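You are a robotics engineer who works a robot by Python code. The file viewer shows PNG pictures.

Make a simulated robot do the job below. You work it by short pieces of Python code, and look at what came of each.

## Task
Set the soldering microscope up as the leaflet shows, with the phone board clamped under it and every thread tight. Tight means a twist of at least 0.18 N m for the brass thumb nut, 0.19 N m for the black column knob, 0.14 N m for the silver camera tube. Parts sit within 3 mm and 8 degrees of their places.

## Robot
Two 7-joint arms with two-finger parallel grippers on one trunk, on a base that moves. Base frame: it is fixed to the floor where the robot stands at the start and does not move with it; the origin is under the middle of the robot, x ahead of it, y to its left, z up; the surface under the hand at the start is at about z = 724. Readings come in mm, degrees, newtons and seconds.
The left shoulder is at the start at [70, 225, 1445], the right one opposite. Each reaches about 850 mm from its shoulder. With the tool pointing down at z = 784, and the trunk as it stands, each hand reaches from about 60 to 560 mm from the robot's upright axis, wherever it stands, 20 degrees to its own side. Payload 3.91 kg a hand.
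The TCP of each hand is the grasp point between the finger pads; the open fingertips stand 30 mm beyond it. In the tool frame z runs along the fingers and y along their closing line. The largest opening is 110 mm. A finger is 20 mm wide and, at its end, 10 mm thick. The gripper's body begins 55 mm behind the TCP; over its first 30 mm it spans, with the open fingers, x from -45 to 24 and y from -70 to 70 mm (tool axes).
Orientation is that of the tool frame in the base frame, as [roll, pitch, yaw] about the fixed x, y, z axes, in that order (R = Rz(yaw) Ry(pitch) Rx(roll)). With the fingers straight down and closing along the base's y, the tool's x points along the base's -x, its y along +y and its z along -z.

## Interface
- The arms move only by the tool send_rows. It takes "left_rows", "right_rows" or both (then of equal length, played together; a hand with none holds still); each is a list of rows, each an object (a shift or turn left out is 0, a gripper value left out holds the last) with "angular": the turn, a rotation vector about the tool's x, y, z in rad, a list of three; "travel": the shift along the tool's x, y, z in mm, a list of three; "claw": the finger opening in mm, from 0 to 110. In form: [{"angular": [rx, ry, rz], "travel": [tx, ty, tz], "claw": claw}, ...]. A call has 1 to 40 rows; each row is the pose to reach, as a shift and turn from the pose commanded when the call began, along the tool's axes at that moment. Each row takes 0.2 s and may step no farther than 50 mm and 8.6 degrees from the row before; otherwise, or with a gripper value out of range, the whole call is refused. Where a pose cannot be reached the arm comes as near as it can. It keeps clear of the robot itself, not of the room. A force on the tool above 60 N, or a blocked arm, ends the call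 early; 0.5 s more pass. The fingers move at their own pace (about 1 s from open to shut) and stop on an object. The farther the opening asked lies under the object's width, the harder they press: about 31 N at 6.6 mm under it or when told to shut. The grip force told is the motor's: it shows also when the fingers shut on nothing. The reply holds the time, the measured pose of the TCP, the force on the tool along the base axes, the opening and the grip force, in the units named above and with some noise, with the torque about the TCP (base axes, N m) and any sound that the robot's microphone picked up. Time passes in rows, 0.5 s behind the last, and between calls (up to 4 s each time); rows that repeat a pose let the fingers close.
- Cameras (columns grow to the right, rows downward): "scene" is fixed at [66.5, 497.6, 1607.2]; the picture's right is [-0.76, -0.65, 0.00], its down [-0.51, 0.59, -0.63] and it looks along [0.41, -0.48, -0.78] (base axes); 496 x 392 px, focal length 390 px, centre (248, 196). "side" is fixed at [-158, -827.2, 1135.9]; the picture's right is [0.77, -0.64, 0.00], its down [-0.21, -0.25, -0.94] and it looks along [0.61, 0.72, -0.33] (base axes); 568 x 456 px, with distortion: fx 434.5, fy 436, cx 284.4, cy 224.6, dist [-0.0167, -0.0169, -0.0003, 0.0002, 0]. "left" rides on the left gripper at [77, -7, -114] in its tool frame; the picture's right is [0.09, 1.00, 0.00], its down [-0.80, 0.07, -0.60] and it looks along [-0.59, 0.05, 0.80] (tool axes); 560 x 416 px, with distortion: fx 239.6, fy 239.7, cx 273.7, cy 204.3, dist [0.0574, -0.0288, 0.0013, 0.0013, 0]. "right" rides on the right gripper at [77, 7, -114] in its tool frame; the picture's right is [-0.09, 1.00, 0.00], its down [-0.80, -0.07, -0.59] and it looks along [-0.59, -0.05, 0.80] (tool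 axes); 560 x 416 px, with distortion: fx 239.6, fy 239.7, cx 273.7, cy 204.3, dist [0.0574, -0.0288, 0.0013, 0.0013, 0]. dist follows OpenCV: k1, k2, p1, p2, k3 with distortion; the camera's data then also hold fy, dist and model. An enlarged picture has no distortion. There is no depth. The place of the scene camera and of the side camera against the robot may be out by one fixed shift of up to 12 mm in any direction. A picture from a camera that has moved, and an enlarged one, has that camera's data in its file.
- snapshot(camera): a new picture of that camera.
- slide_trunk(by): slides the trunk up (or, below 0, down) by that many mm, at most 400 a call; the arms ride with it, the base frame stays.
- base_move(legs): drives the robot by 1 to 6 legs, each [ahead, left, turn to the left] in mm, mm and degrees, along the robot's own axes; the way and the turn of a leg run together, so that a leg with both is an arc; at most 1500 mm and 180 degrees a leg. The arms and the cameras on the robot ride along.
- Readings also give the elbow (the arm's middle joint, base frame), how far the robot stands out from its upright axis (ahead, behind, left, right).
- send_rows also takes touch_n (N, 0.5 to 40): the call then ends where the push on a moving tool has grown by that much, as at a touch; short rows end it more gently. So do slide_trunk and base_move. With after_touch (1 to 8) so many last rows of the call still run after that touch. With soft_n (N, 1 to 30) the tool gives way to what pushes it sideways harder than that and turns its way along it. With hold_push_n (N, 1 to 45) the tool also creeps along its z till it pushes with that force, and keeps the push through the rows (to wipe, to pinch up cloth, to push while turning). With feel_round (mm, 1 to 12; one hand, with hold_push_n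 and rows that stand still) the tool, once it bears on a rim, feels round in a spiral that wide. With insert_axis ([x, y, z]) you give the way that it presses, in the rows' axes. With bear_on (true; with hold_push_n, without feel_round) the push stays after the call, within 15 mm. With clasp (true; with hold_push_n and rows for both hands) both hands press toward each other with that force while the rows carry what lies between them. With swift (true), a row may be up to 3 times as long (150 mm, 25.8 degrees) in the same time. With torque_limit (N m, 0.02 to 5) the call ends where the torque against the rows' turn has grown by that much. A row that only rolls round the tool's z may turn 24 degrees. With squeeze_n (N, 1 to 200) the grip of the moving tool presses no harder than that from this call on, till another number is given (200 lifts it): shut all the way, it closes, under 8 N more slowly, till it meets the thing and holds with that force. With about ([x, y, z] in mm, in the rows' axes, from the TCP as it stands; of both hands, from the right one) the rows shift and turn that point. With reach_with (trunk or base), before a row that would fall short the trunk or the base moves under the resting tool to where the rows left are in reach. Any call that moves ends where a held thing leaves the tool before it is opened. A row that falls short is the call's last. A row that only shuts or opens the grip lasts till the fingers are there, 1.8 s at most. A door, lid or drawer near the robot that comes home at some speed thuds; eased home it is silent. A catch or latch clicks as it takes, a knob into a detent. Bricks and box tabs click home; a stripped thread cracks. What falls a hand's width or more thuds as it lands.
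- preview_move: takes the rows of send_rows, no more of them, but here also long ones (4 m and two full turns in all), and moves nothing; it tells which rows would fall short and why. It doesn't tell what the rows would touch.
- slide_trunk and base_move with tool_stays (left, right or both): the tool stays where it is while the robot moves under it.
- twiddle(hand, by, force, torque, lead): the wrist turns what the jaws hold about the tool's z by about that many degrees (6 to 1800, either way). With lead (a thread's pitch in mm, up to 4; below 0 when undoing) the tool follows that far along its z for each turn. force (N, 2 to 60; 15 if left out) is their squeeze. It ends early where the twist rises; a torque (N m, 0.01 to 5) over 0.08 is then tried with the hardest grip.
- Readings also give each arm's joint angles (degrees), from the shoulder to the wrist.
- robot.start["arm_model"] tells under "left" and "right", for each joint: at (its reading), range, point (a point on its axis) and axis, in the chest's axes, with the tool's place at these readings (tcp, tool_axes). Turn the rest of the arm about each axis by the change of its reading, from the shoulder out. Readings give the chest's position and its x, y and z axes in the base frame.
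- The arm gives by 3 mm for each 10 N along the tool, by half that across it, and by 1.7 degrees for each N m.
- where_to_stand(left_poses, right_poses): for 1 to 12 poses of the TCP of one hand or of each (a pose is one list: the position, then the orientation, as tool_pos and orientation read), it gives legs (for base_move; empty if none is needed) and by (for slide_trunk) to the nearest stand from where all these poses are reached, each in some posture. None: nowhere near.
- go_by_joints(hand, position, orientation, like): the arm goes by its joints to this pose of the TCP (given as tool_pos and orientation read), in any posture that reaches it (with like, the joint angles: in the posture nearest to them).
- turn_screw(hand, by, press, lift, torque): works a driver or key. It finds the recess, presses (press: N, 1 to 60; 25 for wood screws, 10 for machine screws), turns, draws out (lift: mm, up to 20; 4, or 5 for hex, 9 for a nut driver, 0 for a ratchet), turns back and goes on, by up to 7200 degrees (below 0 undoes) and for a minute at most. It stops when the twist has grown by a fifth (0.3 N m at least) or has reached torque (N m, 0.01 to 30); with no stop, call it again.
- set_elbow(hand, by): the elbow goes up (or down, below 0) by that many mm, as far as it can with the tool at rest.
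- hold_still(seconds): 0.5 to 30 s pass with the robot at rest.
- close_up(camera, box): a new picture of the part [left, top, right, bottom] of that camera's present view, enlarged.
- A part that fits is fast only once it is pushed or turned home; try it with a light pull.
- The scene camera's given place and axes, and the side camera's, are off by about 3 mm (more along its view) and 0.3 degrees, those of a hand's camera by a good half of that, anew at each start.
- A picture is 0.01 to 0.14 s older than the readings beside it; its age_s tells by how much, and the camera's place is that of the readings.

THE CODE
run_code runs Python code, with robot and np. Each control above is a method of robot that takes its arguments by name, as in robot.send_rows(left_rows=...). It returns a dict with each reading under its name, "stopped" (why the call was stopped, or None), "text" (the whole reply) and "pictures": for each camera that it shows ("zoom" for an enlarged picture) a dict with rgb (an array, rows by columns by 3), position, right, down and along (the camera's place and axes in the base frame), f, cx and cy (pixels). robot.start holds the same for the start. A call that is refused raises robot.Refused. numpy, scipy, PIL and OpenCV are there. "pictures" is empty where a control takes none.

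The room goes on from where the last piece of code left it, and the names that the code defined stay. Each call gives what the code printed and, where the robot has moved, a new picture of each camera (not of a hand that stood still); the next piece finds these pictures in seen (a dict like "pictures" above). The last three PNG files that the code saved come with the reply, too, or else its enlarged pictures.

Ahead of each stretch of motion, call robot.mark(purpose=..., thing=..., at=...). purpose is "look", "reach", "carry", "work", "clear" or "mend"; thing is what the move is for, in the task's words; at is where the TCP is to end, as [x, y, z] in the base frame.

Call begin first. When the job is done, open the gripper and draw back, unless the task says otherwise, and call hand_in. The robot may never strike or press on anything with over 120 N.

Request:
begin()

```text
The code runs in /workdir/runs/start0.
time: 0.0
left_tool_pos: [527.9, 312.3, 988.7]
left_orientation: [179.9, -0.1, -180.0]
left_force: [0.7, 0.0, 0.3]
left_torque: [0.01, -0.02, 0.03]
left_grip_width: 109.8
left_gripper_force: 0.0
left_joint angles: [15.8, 2.9, 11.1, 80.1, -2.7, -96.0, -8.8]
left_elbow: [169.1, 245.0, 1163.7]
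right_tool_pos: [480.1, -504.7, 1040.5]
right_orientation: [180.0, 0.0, 180.0]
right_force: [0.0, -0.2, -0.5]
right_torque: [0.03, -0.01, 0.0]
right_grip_width: 110.0
right_gripper_force: 0.1
right_joint angles: [19.1, 12.9, 31.4, 79.4, 3.0, -102.2, -36.6]
right_elbow: [181.6, -301.6, 1176.2]
trunk travel left (down, up): [-940.0, 0.0]
robot x, y, heading: [-2.3, -0.7, 0.1]
stands out: [573.0, 265.0, 382.0, 573.0]
chest position: [6.4, -0.0, 1444.5]
chest axes: [[1.0, 0.0, -0.0038], [0.0, 1.0, 0.0007], [0.0038, -0.0007, 1.0]]
at 0 s; pictures: scene, right, left, side
```

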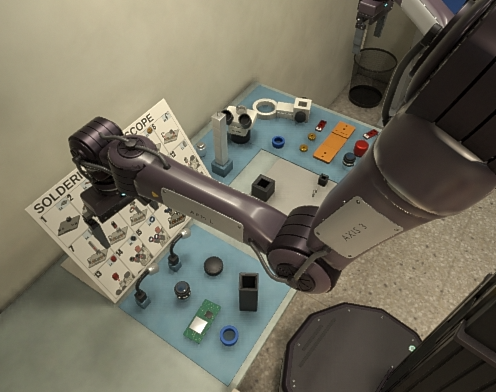

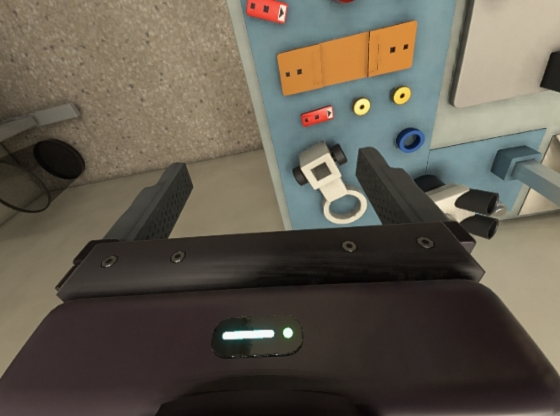

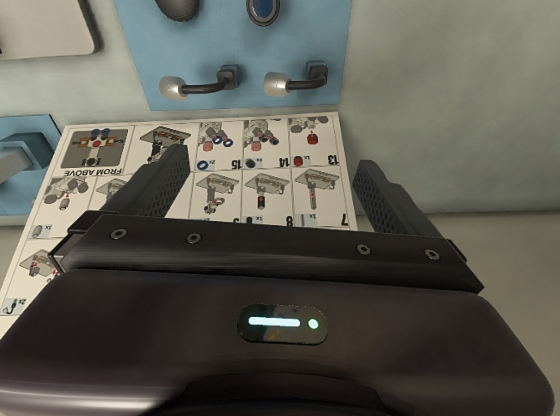

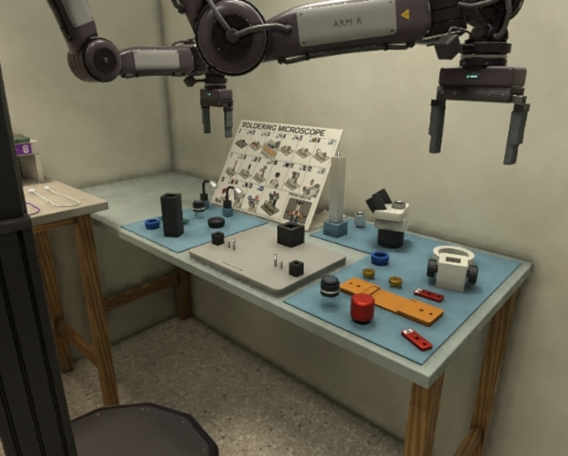

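```python
from PIL import Image
import cv2
def sv(p,name,scale=1):
    im=Image.fromarray(np.asarray(p['rgb']).astype(np.uint8))
    if scale!=1: im=im.resize((int(im.width*scale),int(im.height*scale)),Image.LANCZOS)
    im.save(name)
def cu(cam,box,name=None,scale=1):
    r=robot.close_up(camera=cam,box=box)
    p=r['pictures']['zoom']
    if name: sv(p,name,scale)
    return p
p=cu('side',[205,110,355,235],'a.png')
print(p['rgb'].shape,{k:v for k,v in p.items() if k!='rgb'})
p=cu('scene',[20,90,220,310],'b.png')
p=cu('left',[0,100,360,330],'c.png')
print(robot.start.keys())
print(robot.start['arm_model'])
```

```text
(453, 568, 3) {'position': array([-158. , -827.2, 1135.9]), 'right': array([ 0.7665, -0.6422,  0.    ]), 'down': array([-0.2101, -0.2508, -0.945 ]), 'along': array([ 0.6068,  0.7244, -0.3272]), 'f': 1577.9, 'cx': 299.9, 'cy': 415.2, 'age_s': 0.068}
dict_keys(['stopped', 'text', 'time', 'left_tool_pos', 'left_orientation', 'left_force', 'left_torque', 'left_grip_width', 'left_gripper_force', 'left_joint angles', 'left_elbow', 'right_tool_pos', 'right_orientation', 'right_force', 'right_torque', 'right_grip_width', 'right_gripper_force', 'right_joint angles', 'right_elbow', 'trunk travel left (down, up)', 'robot x, y, heading', 'stands out', 'chest position', 'chest axes', 'pictures', 'arm_model'])
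{'left': {'at': [15.83, 2.88, 11.13, 80.08, -2.66, -96.01, -8.83], 'range': [[-66.0, 170.0], [-23.0, 147.0], [-147.0, 147.0], [2.0, 144.0], [-84.0, 84.0], [-115.0, 115.0], [-172.0, 172.0]], 'point': [[64.6, 156.0, 0.3], [64.6, 226.0, 0.3], [89.4, 230.5, -86.1], [166.2, 244.7, -282.1], [445.9, 301.7, -270.3], [519.6, 313.1, -262.0], [519.9, 313.1, -317.0]], 'axis': [[0.0, -1.0, 0.0007], [0.961, 0.0002, 0.2765], [-0.2761, -0.0496, 0.9598], [0.1991, -0.9799, 0.0066], [-0.11, -0.0156, 0.9938], [0.1537, -0.9881, 0.0015], [-0.0066, 0.0005, 1.0]], 'slides': [False, False, False, False, False, False, False], 'tcp': [520.8, 313.0, -452.0], 'tool_axes': [[-1.0, -0.0002, -0.0066], [-0.0002, 1.0, -0.0005], [0.0066, -0.0005, -1.0]]}, 'right': {'at': [19.06, 12.89, 31.41, 79.42, 3.02, -102.18, -36.64], 'range': [[-66.0, 170.0], [-23.0, 147.0], [-147.0, 147.0], [2.0, 144.0], [-84.0, 84.0], [-115.0, 115.0], [-172.0, 172.0]], 'point': [[64.6, -154.0, 0.5], [64.6, -224.0, 0.6], [93.5, -244.1, -82.2], [176.4, -301.3, -267.6], [411.7, -457.8, -225.5], [470.5, -501.5, -209.2], [470.8, -501.5, -264.2]], 'axis': [[0.0, -1.0, 0.0007], [-0.9439, -0.0002, -0.3301], [0.3218, -0.2237, -0.92], [-0.5548, -0.832, 0.0083], [0.1755, -0.1267, -0.9763], [-0.5968, -0.8024, -0.0031], [0.0064, -0.0008, -1.0]], 'slides': [False, False, False, False, False, False, False], 'tcp': [471.7, -501.7, -399.2], 'tool_axes': [[-1.0, 0.0, -0.0064], [0.0, 1.0, -0.0008], [0.0064, -0.0008, -1.0]]}}
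at 0 s; pictures: a.png, b.png, c.png
```

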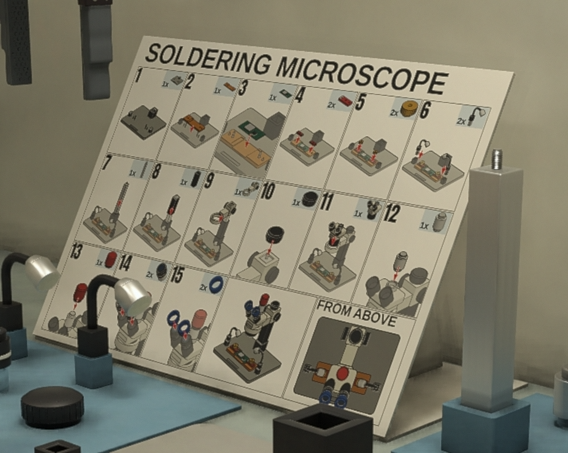

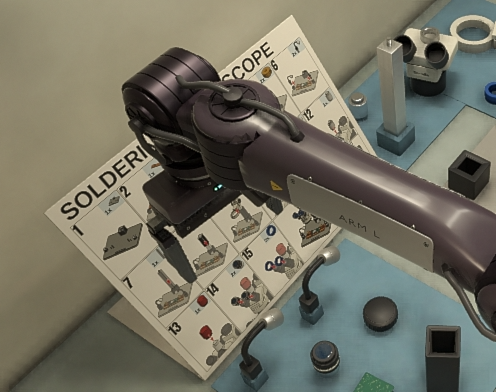

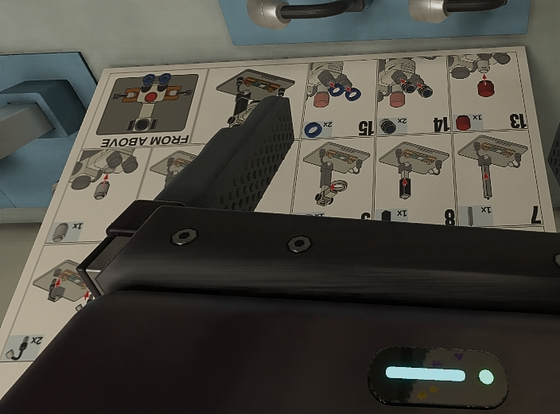

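```python
p=cu('side',[228,122,292,172],'a.png',2)
p=cu('side',[275,128,345,180],'b.png',2)
p=cu('side',[215,152,290,210],'c.png',2)
```

```text
at 0 s; pictures: a.png, b.png, c.png
```

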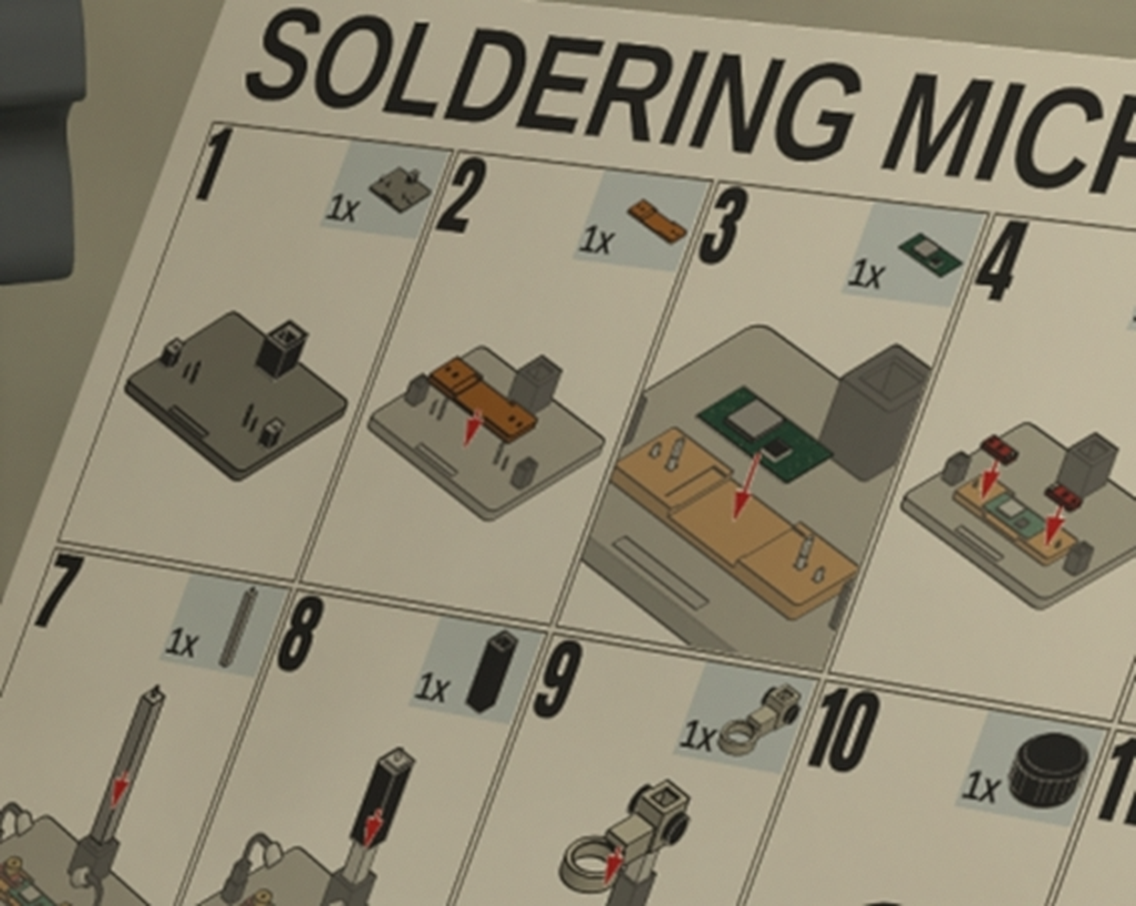

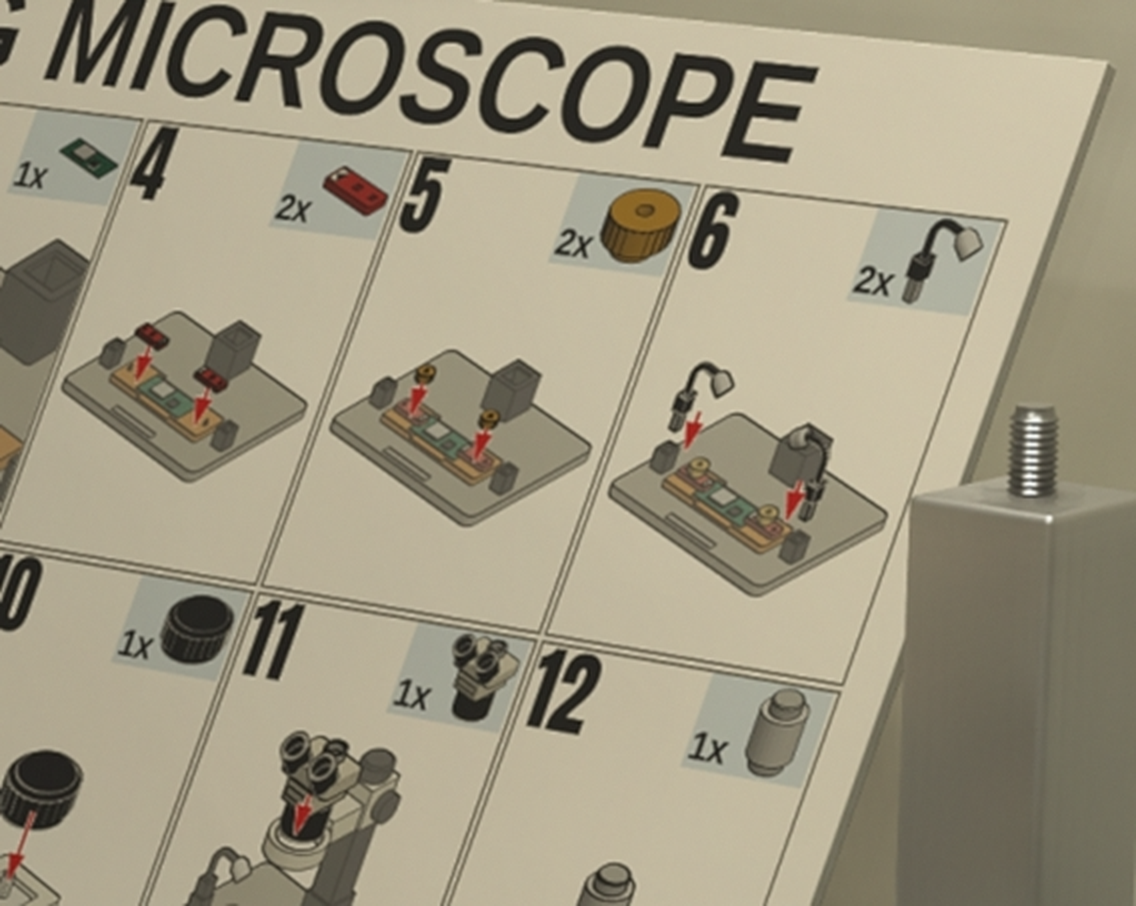

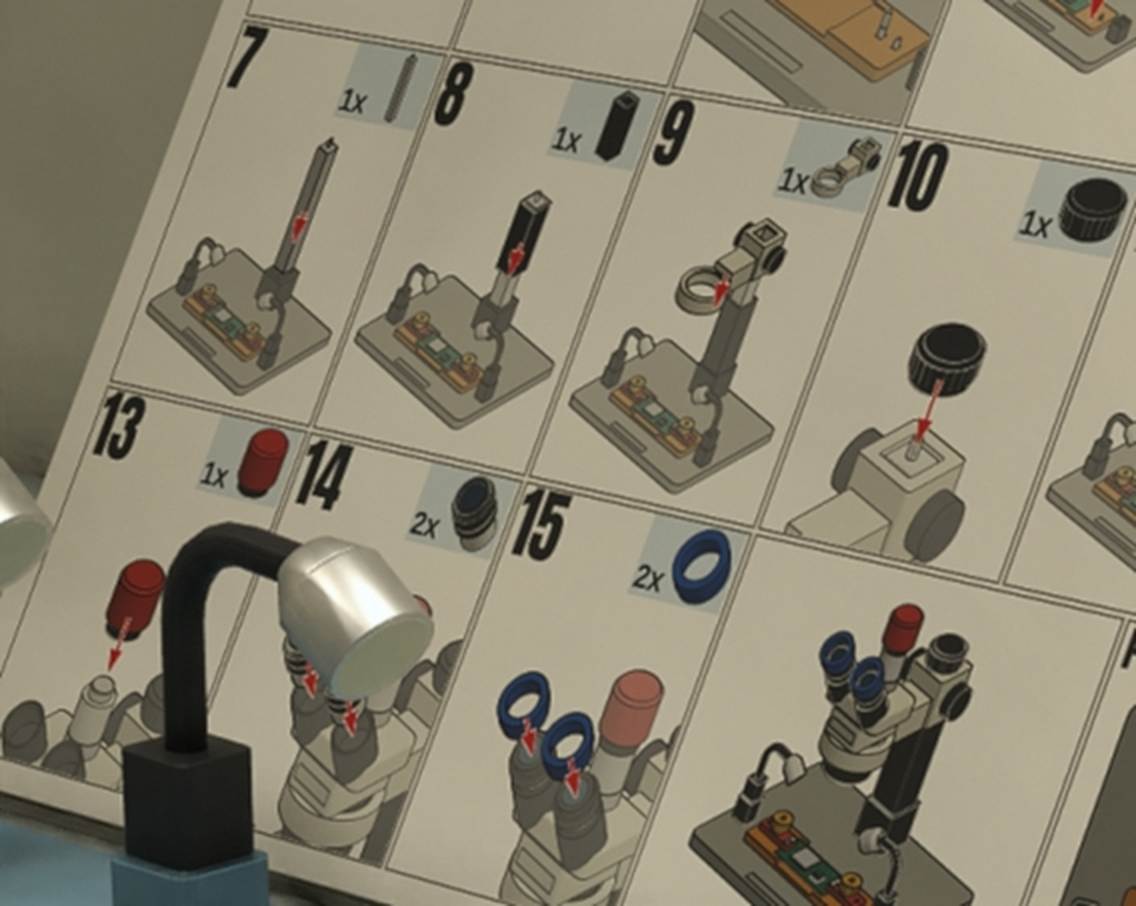

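```python
p=cu('side',[265,155,335,205],'a.png',2)
p=cu('side',[255,182,325,232],'b.png',2)
p=cu('side',[210,172,275,222],'c.png',2)
```

```text
at 0 s; pictures: a.png, b.png, c.png
```

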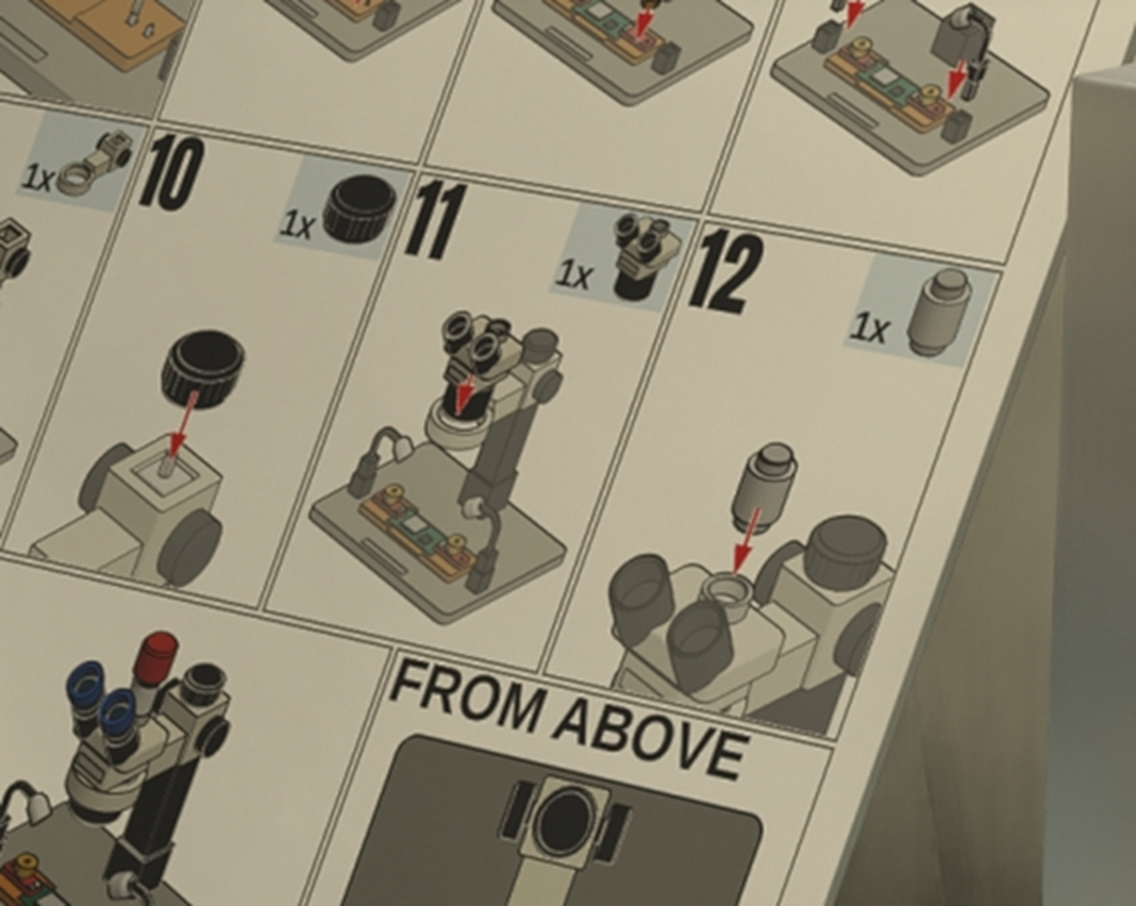

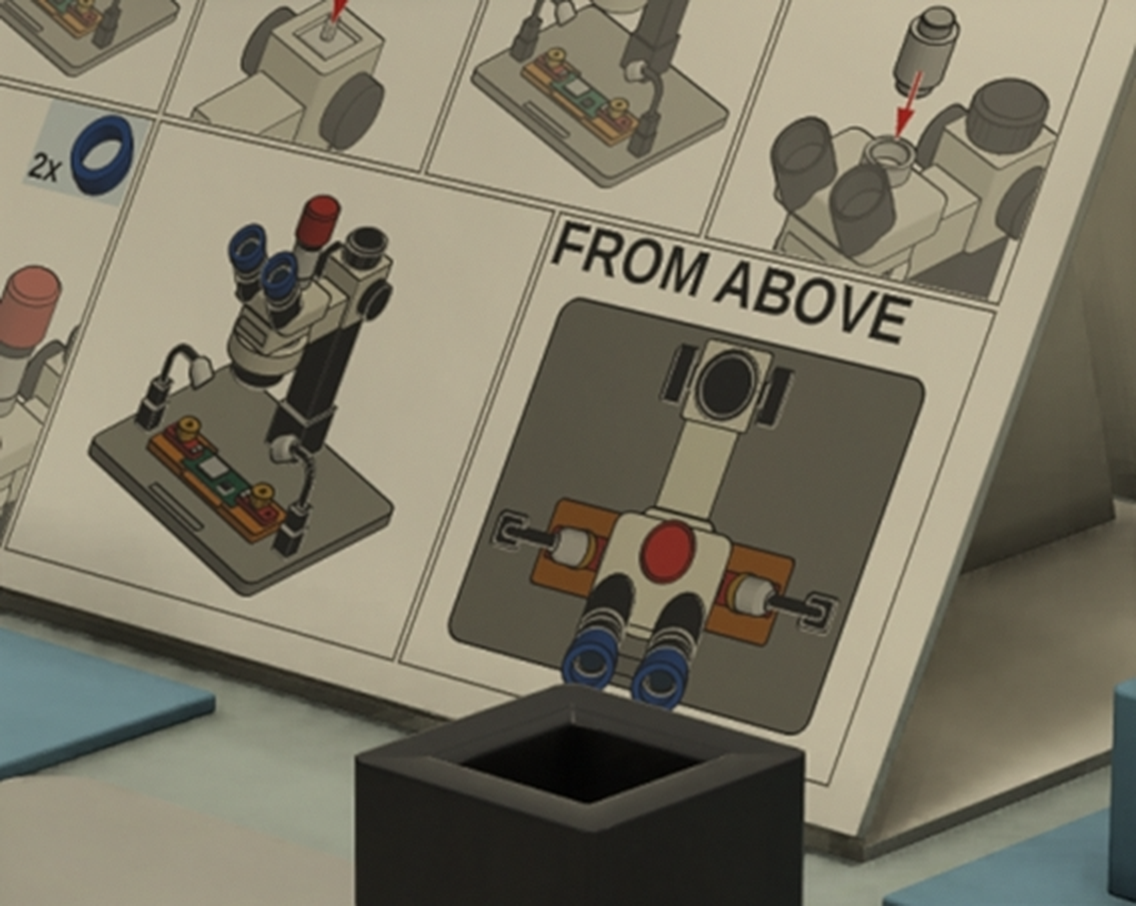

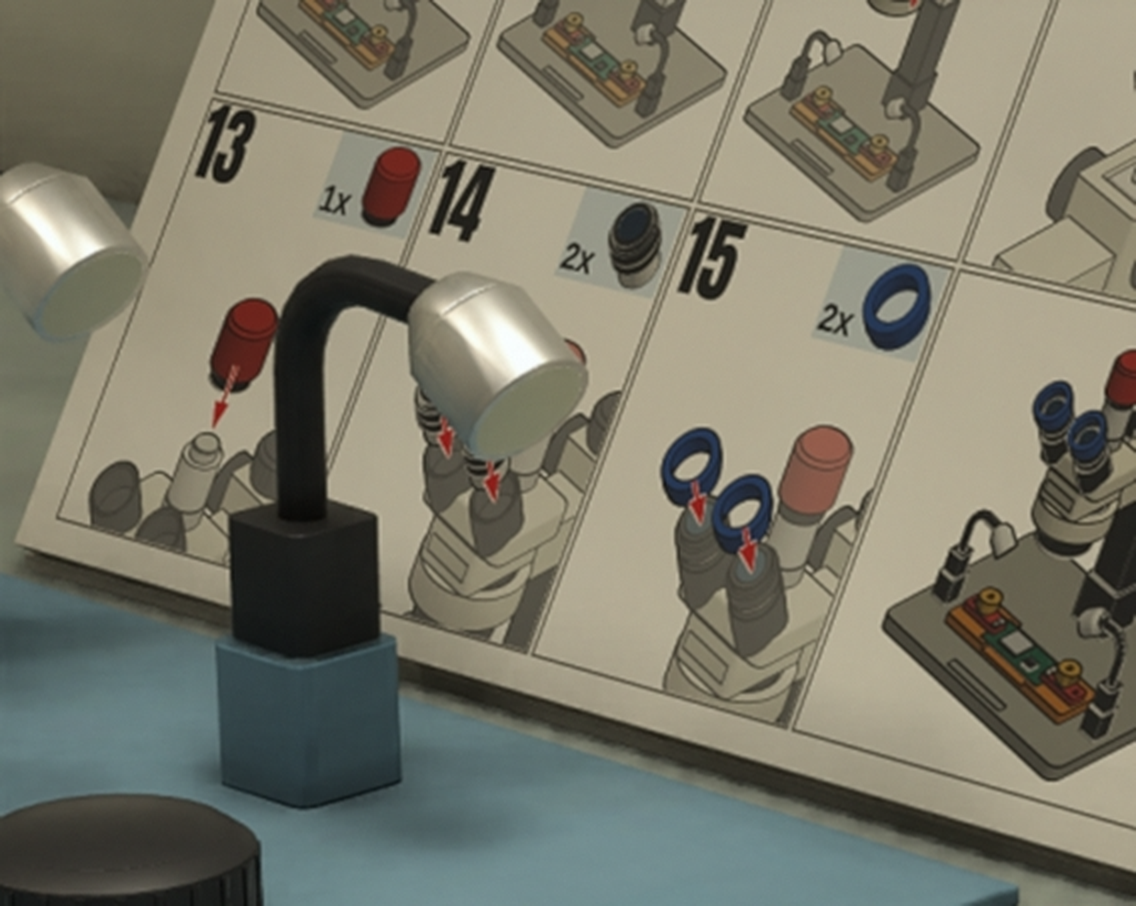

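```python
p=cu('side',[135,165,265,265],'a.png',2)
p=cu('side',[190,210,350,310],'b.png',2)
p=cu('side',[305,230,485,360],'c.png',2)
```

```text
at 0 s; pictures: a.png, b.png, c.png
```

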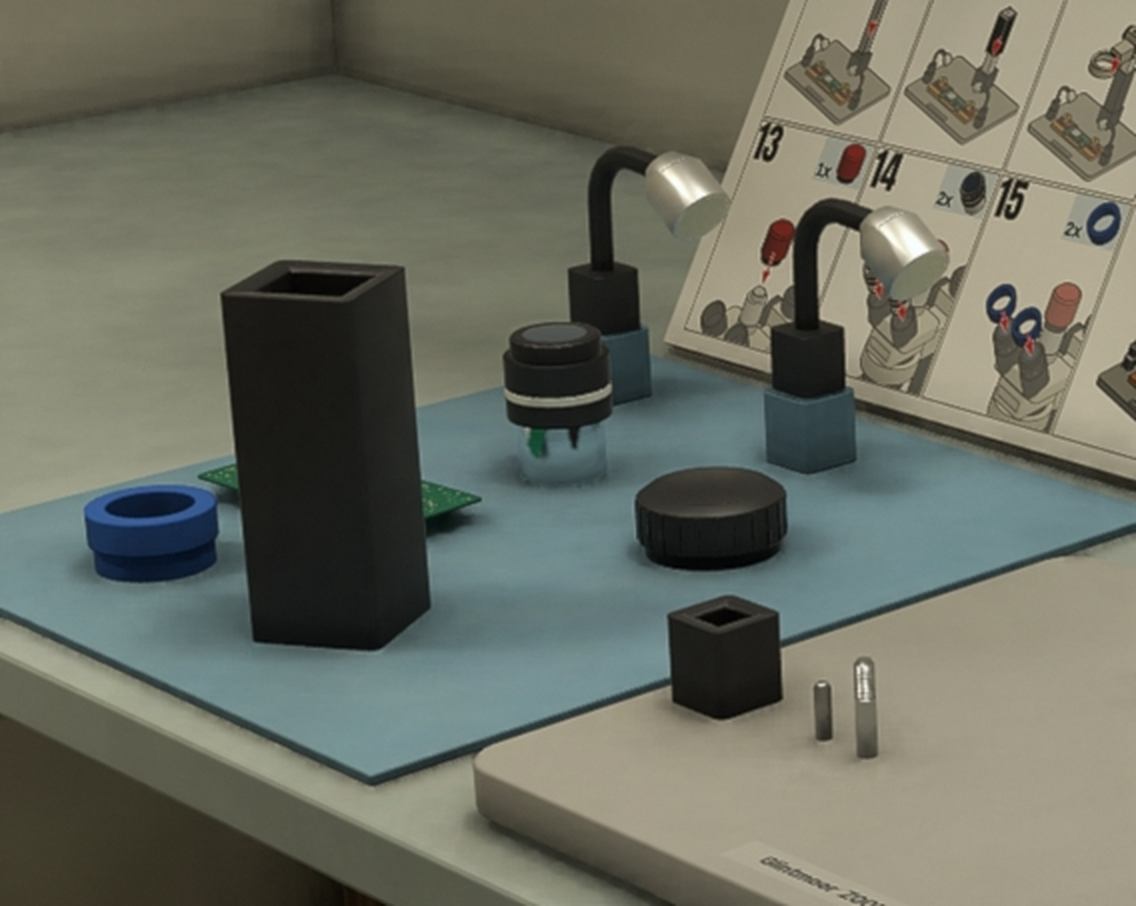

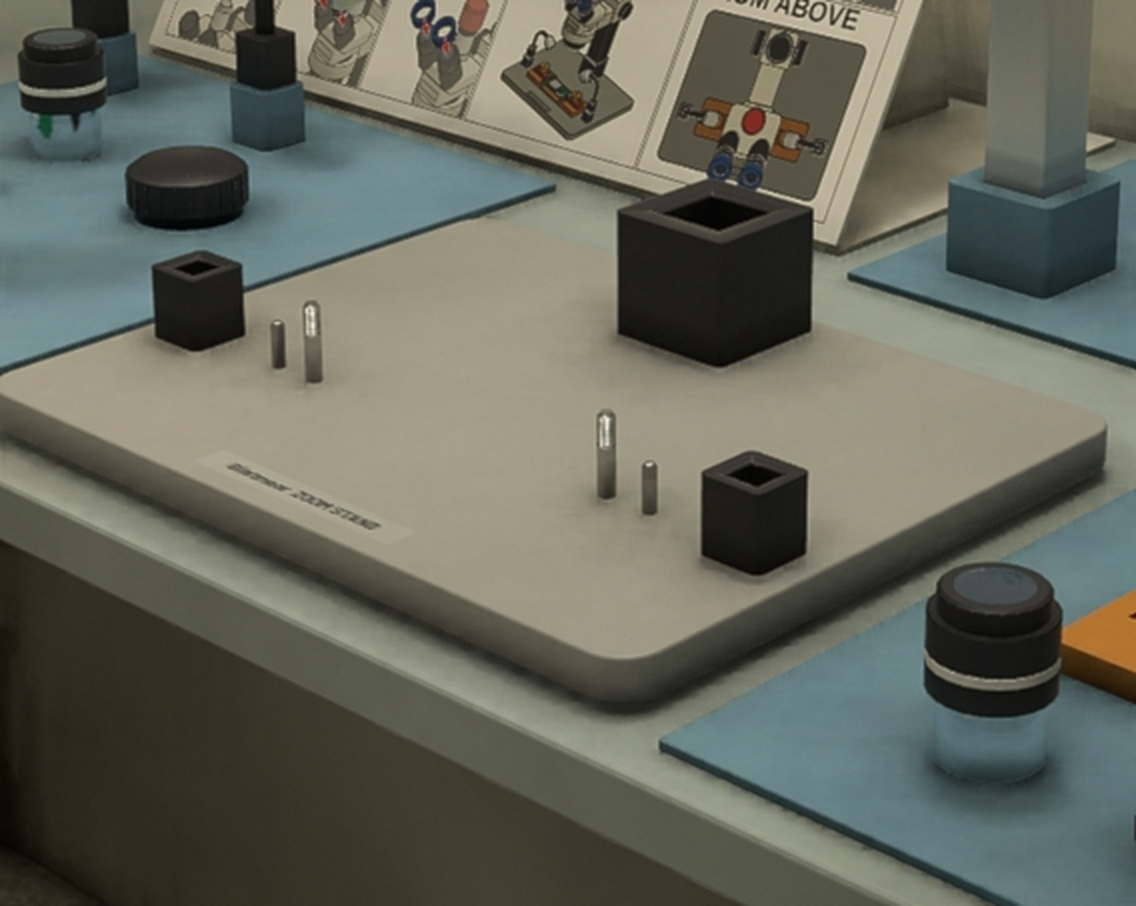

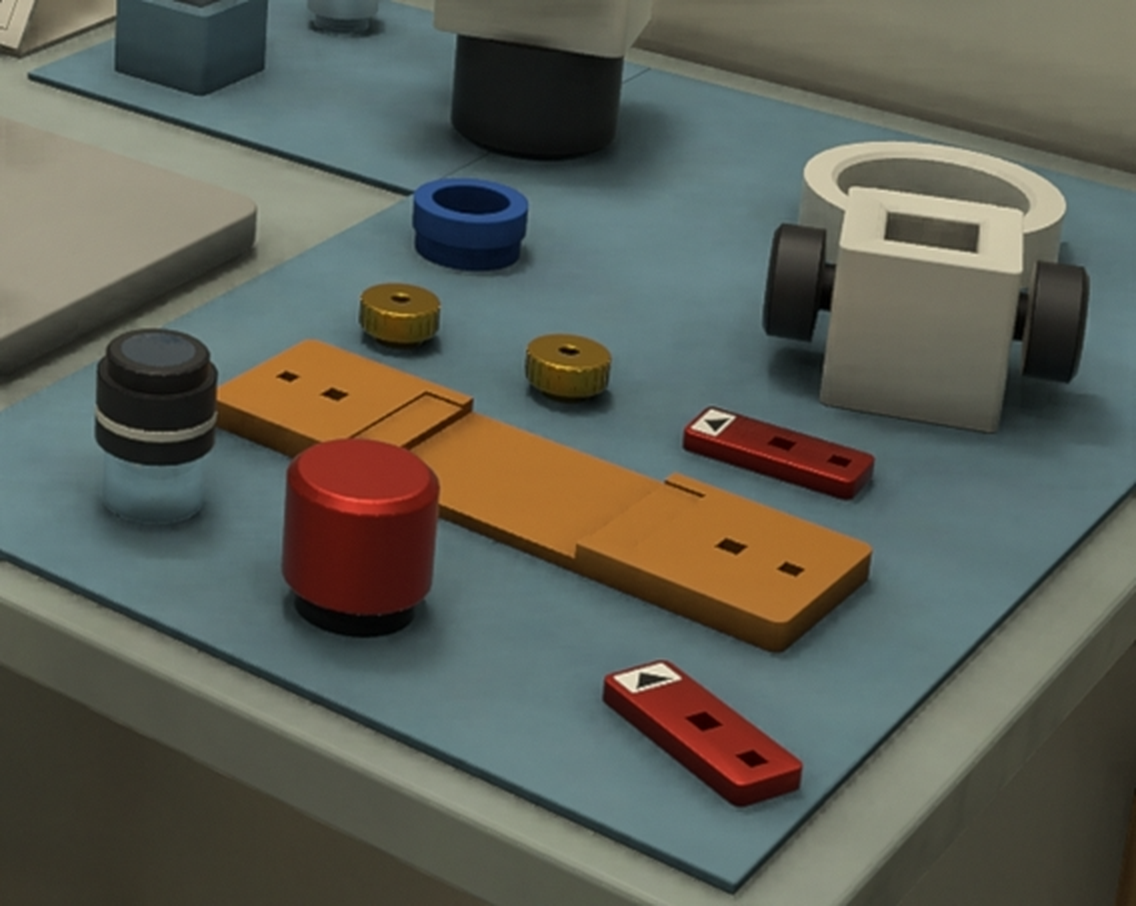

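```python
p=cu('scene',[190,85,320,190],'a.png',2)
p=cu('scene',[270,100,390,200],'b.png',2)
p=cu('scene',[125,225,285,355],'c.png',2)
```

```text
at 0 s; pictures: a.png, b.png, c.png
```

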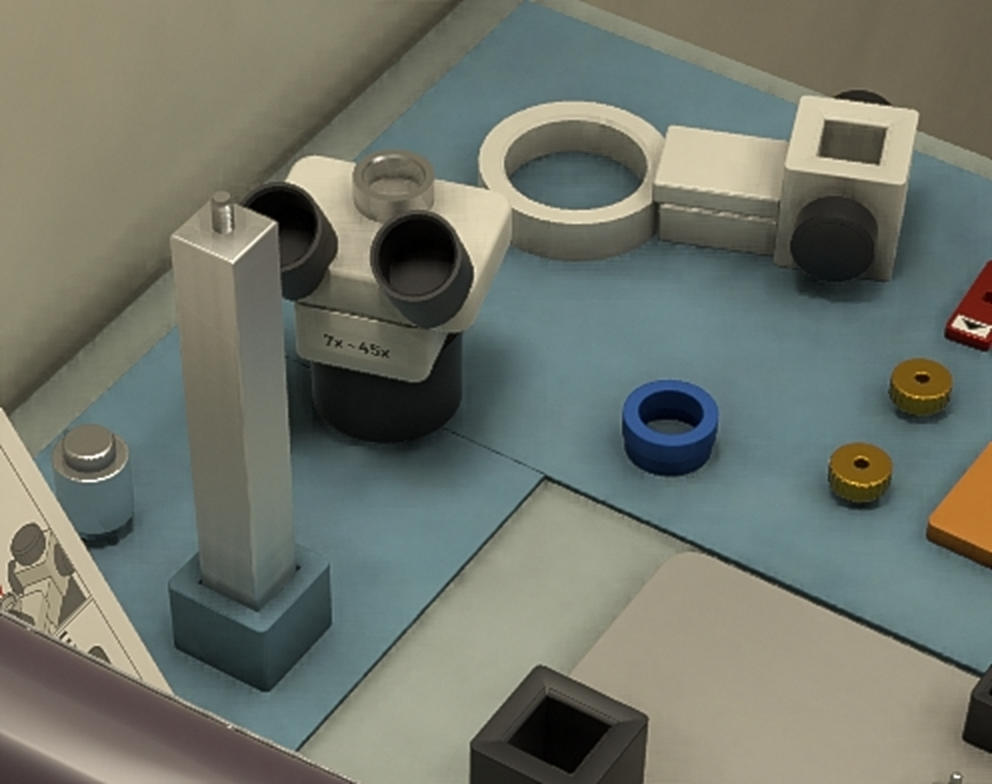

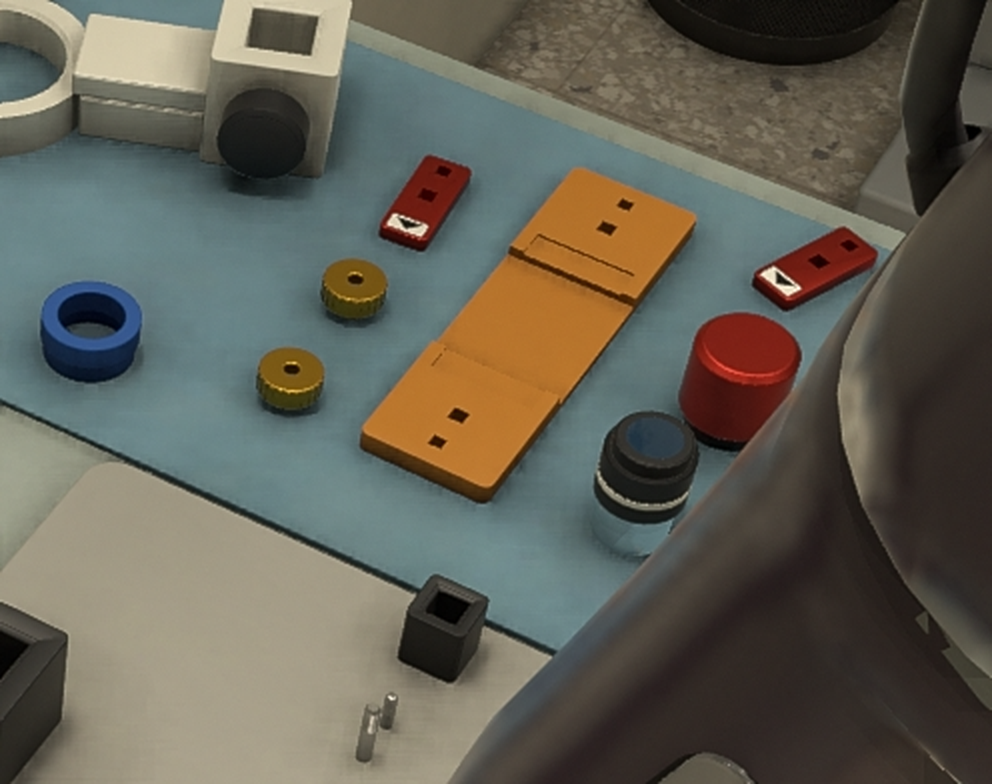

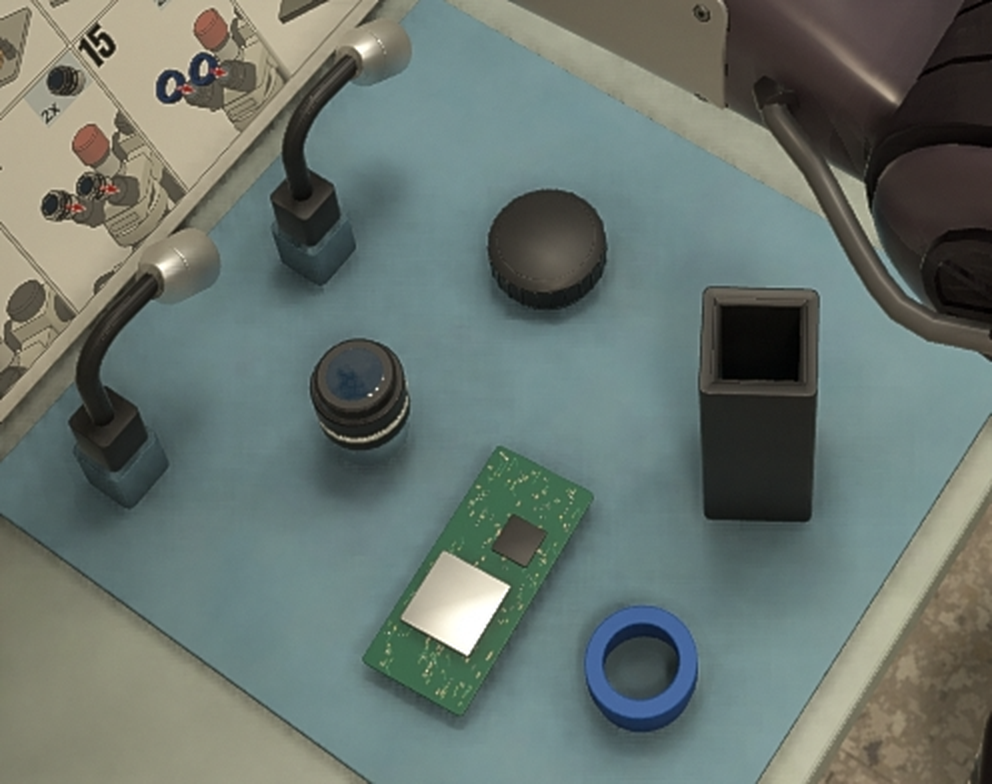

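```python
from PIL import ImageDraw, ImageFont
from scipy.spatial.transform import Rotation as Rot
from scipy.optimize import least_squares
from scipy import ndimage as ndi
np.set_printoptions(precision=2,suppress=True,linewidth=160)
DB={}
def shot(key,cam,box=None):
    if box is None:
        r=robot.snapshot(camera=cam); p=dict(r['pictures'][cam])
    else:
        r=robot.close_up(camera=cam,box=[int(round(b)) for b in box]); p=dict(r['pictures']['zoom'])
    p['cam']=cam; p['r']={k:v for k,v in r.items() if k not in('pictures',)}
    DB[key]=p
    return p
p=shot('t','side'); print({k:v for k,v in p.items() if k not in('rgb','r')}, p['r'])
p=shot('t','right'); print({k:v for k,v in p.items() if k not in('rgb','r')})
p=shot('t','right',[230,0,430,150]); print({k:v for k,v in p.items() if k not in('rgb','r')},p['rgb'].shape, p['r'])
sv(p,'a.png',2)
p=shot('t','right',[280,120,520,260]);sv(p,'b.png',2)
p=shot('t','left',[140,0,360,130]);sv(p,'c.png',2)
print(robot.start['pictures']['scene'].keys())
```

```text
{'position': array([-158. , -827.2, 1135.9]), 'right': array([ 0.77, -0.64,  0.  ]), 'down': array([-0.21, -0.25, -0.94]), 'along': array([ 0.61,  0.72, -0.33]), 'f': 434.5, 'cx': 284.4, 'cy': 224.6, 'fy': 436.0, 'dist': array([-0.02, -0.02, -0.  ,  0.  ,  0.  ]), 'model': 'radial', 'age_s': 0.068, 'cam': 'side'} {'stopped': None, 'text': 'taken', 'taken': ''}
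{'position': array([ 401.9, -496.8, 1156.8]), 'right': array([ 0.09,  1.  , -0.  ]), 'down': array([ 0.8 , -0.07,  0.59]), 'along': array([ 0.59, -0.05, -0.8 ]), 'f': 239.6, 'cx': 273.7, 'cy': 204.3, 'fy': 239.7, 'dist': array([ 0.06, -0.03,  0.  ,  0.  ,  0.  ]), 'model': 'radial', 'age_s': 0.013, 'cam': 'right'}
{'position': array([ 401.9, -496.8, 1156.8]), 'right': array([ 0.09,  1.  , -0.  ]), 'down': array([ 0.8 , -0.07,  0.59]), 'along': array([ 0.59, -0.05, -0.8 ]), 'f': 677.3, 'cx': 125.4, 'cy': 564.2, 'age_s': 0.013, 'cam': 'right'} (414, 560, 3) {'stopped': None, 'text': '2.83 times; it has an f, cx and cy of its own', '2.83 times; it has an f, cx and cy of its own': ''}
dict_keys(['position', 'right', 'down', 'along', 'f', 'cx', 'cy', 'age_s', 'rgb'])
at 0 s; pictures: a.png, b.png, c.png
```

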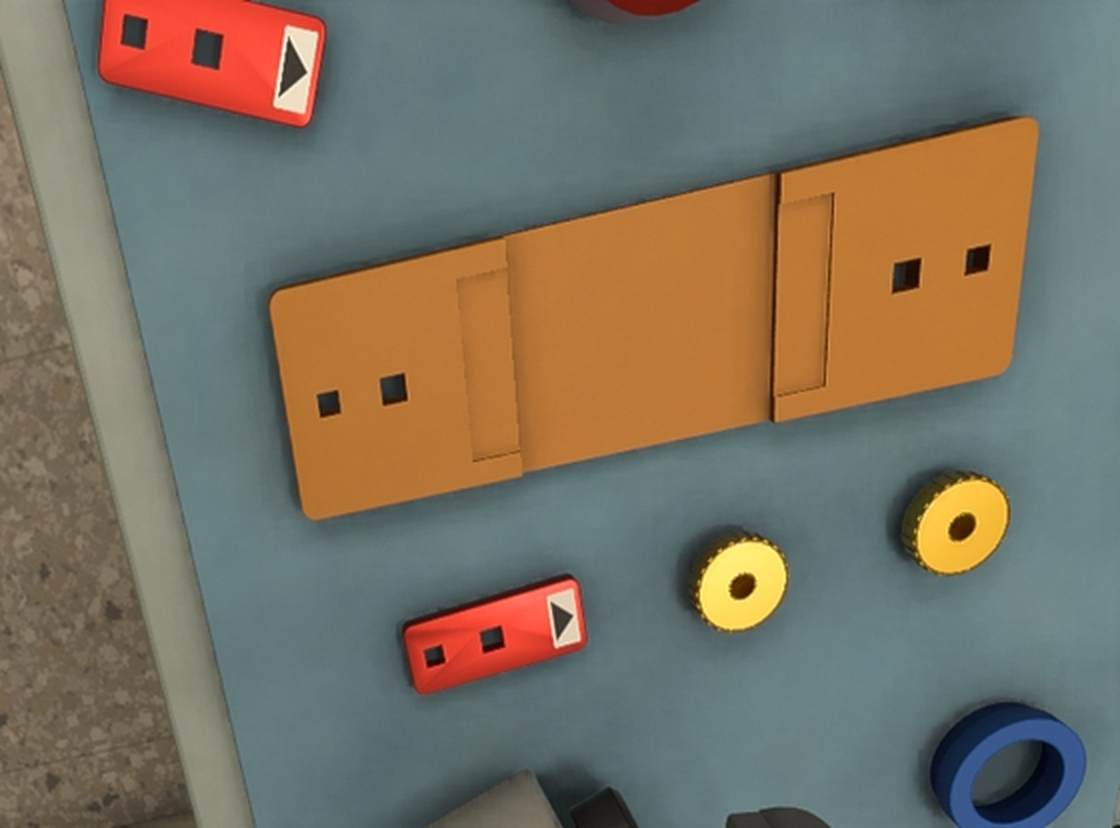

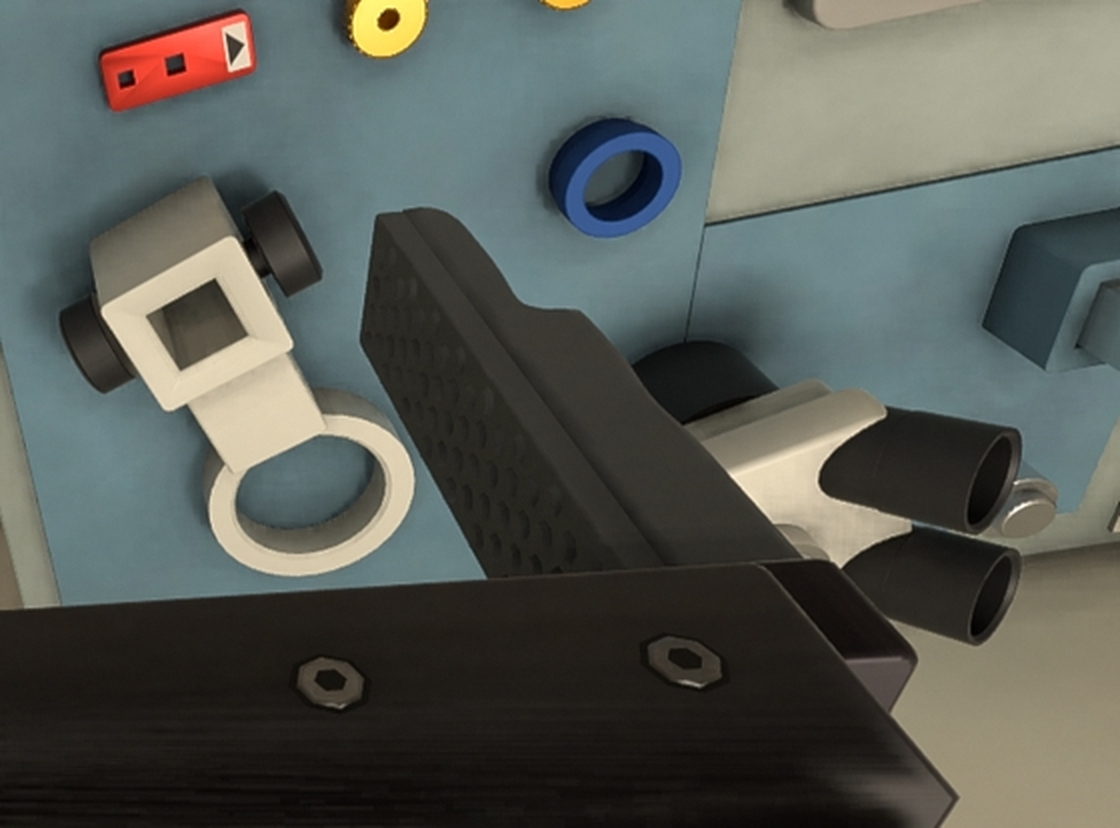

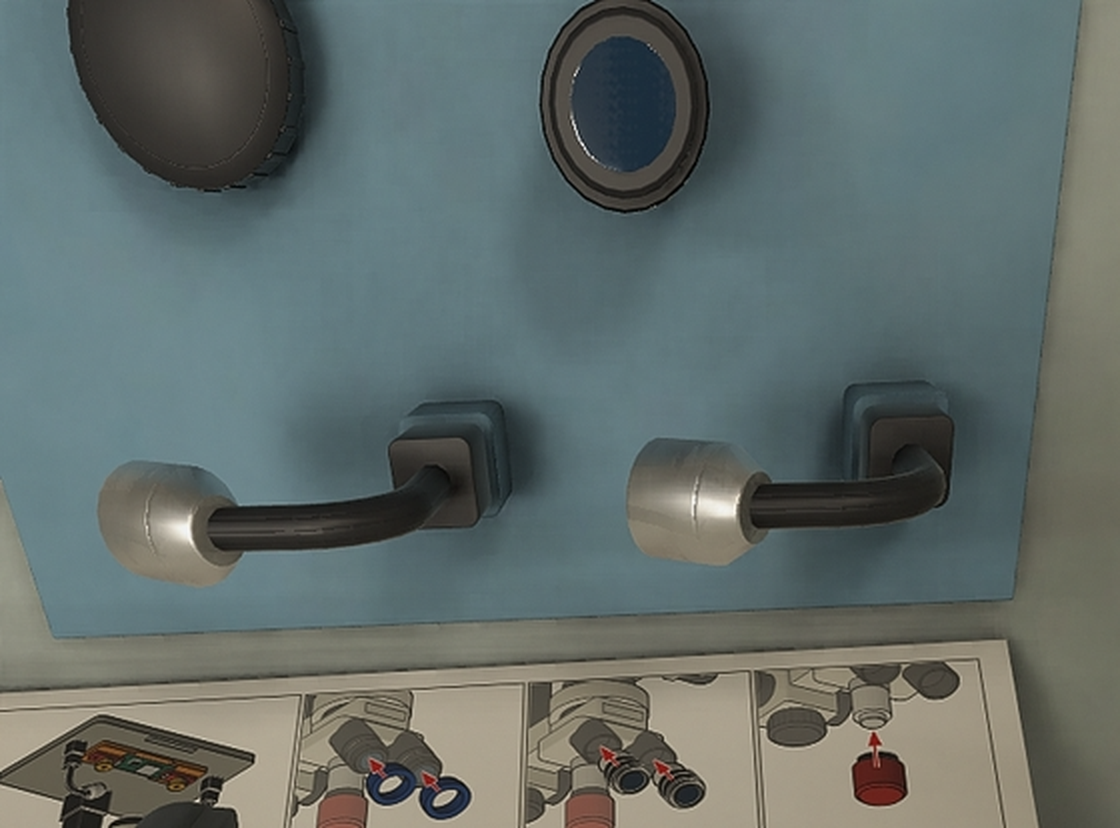

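```python
CAL={c:np.zeros(6) for c in ['scene','side','left','right']}  # dpos(3) in cam axes, drot(3) rad in cam axes
def camof(p,cal=None):
    cal=CAL if cal is None else cal
    R=np.array([p['right'],p['down'],p['along']],float).T
    U,_,Vt=np.linalg.svd(R); R=U@Vt
    c=cal[p['cam']]
    return np.array(p['position'],float)+R@c[:3], R@Rot.from_rotvec(c[3:]).as_matrix()
def KD(p):
    K=np.array([[p['f'],0,p['cx']],[0,p.get('fy',p['f']),p['cy']],[0,0,1.]])
    return K,(np.array(p['dist'],float) if 'dist' in p else np.zeros(5))
def proj(p,X,cal=None):
    C,R=camof(p,cal); X=np.asarray(X,float); q=(X-C)@R
    x=q[...,0]/q[...,2]; y=q[...,1]/q[...,2]
    K,d=KD(p)
    if d.any():
        r2=x*x+y*y; k=1+d[0]*r2+d[1]*r2*r2+d[4]*r2**3
        x,y=x*k+2*d[2]*x*y+d[3]*(r2+2*x*x), y*k+d[2]*(r2+2*y*y)+2*d[3]*x*y
    return np.stack([K[0,0]*x+K[0,2],K[1,1]*y+K[1,2]],-1)
def ray(p,uv,cal=None):
    C,R=camof(p,cal);K,d=KD(p)
    n=cv2.undistortPoints(np.array(uv,float).reshape(-1,1,2),K,d).reshape(-1,2)
    v=np.c_[n,np.ones(len(n))]@R.T; v/=np.linalg.norm(v,axis=1)[:,None]
    return C,(v[0] if np.ndim(uv)==1 else v)
def onz(p,uv,z):
    C,v=ray(p,uv); return C+v*((z-C[2])/v[...,2])[...,None]
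def tri(obs):
    A=np.zeros((3,3));b=np.zeros(3);L=[]
    for p,uv in obs:
        C,v=ray(p,uv);M=np.eye(3)-np.outer(v,v);A+=M;b+=M@C;L.append((M,C))
    X=np.linalg.solve(A,b); return X,[round(float(np.linalg.norm(M@(X-C))),2) for M,C in L]
def zoomat(key,cam,X,size=100):
    f=shot('_f',cam); C,R=camof(f); uv=proj(f,X); dep=((np.array(X)-C)@R)[2]
    H,W=f['rgb'].shape[:2]
    w=max(size*f['f']/dep,W/6.0); w=min(w,W); h=w*H/W
    l=np.clip(uv[0]-w/2,0,W-w); t=np.clip(uv[1]-h/2,0,H-h)
    return shot(key,cam,[l,t,l+w,t+h])
try: FONT=ImageFont.load_default(size=13)
except: FONT=ImageFont.load_default()
def ortho_raw(p,c,z,w,h,res):
    # picture: up = +x, left = +y
    n=int(w*res);m=int(h*res)
    ys=c[1]+w/2-(np.arange(n)+.5)/res; xs=c[0]+h/2-(np.arange(m)+.5)/res
    X=np.stack([np.repeat(xs[:,None],n,1),np.repeat(ys[None],m,0),np.full((m,n),float(z))],-1)
    uv=proj(p,X).astype(np.float32)
    return cv2.remap(np.asarray(p['rgb']).astype(np.uint8),uv[...,0],uv[...,1],cv2.INTER_CUBIC),X
def ortho(p,c,z,w=100,h=None,res=None,step=10,gain=1):
    h=h or w; res=res or 560/max(w,h)
    a,X=ortho_raw(p,c,z,w,h,res)
    if gain!=1: a=(255*(a/255.)**(1/gain)).astype(np.uint8)
    im=Image.fromarray(a); d=ImageDraw.Draw(im,'RGBA')
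    for y in np.arange(np.ceil((c[1]-w/2)/step)*step,c[1]+w/2,step):
        u=(c[1]+w/2-y)*res-.5; d.line([u,0,u,im.height],fill=(255,255,0,70)); d.text((u+2,0),'%d'%y,fill=(255,255,0,255),font=FONT)
    for x in np.arange(np.ceil((c[0]-h/2)/step)*step,c[0]+h/2,step):
        v=(c[0]+h/2-x)*res-.5; d.line([0,v,im.width,v],fill=(255,255,0,70)); d.text((0,v),'%d'%x,fill=(255,255,0,255),font=FONT)
    return im
def cat(ims,name,cols=None):
    cols=cols or len(ims); W=max(i.width for i in ims);H=max(i.height for i in ims)
    rows=(len(ims)+cols-1)//cols; o=Image.new('RGB',(W*cols,H*rows))
    for k,i in enumerate(ims): o.paste(i,((k%cols)*W,(k//cols)*H))
    o.save(name)
for c in CAL: shot(c+'0',c)
cat([ortho(DB[c+'0'],[470,-50],726,1150,520,1.2,50) for c in ['scene','side']],'a.png',1)
cat([ortho(DB[c+'0'],[470,-50],726,1150,520,1.2,50) for c in ['left','right']],'b.png',1)
```

```text
at 0 s; pictures: a.png, b.png
```

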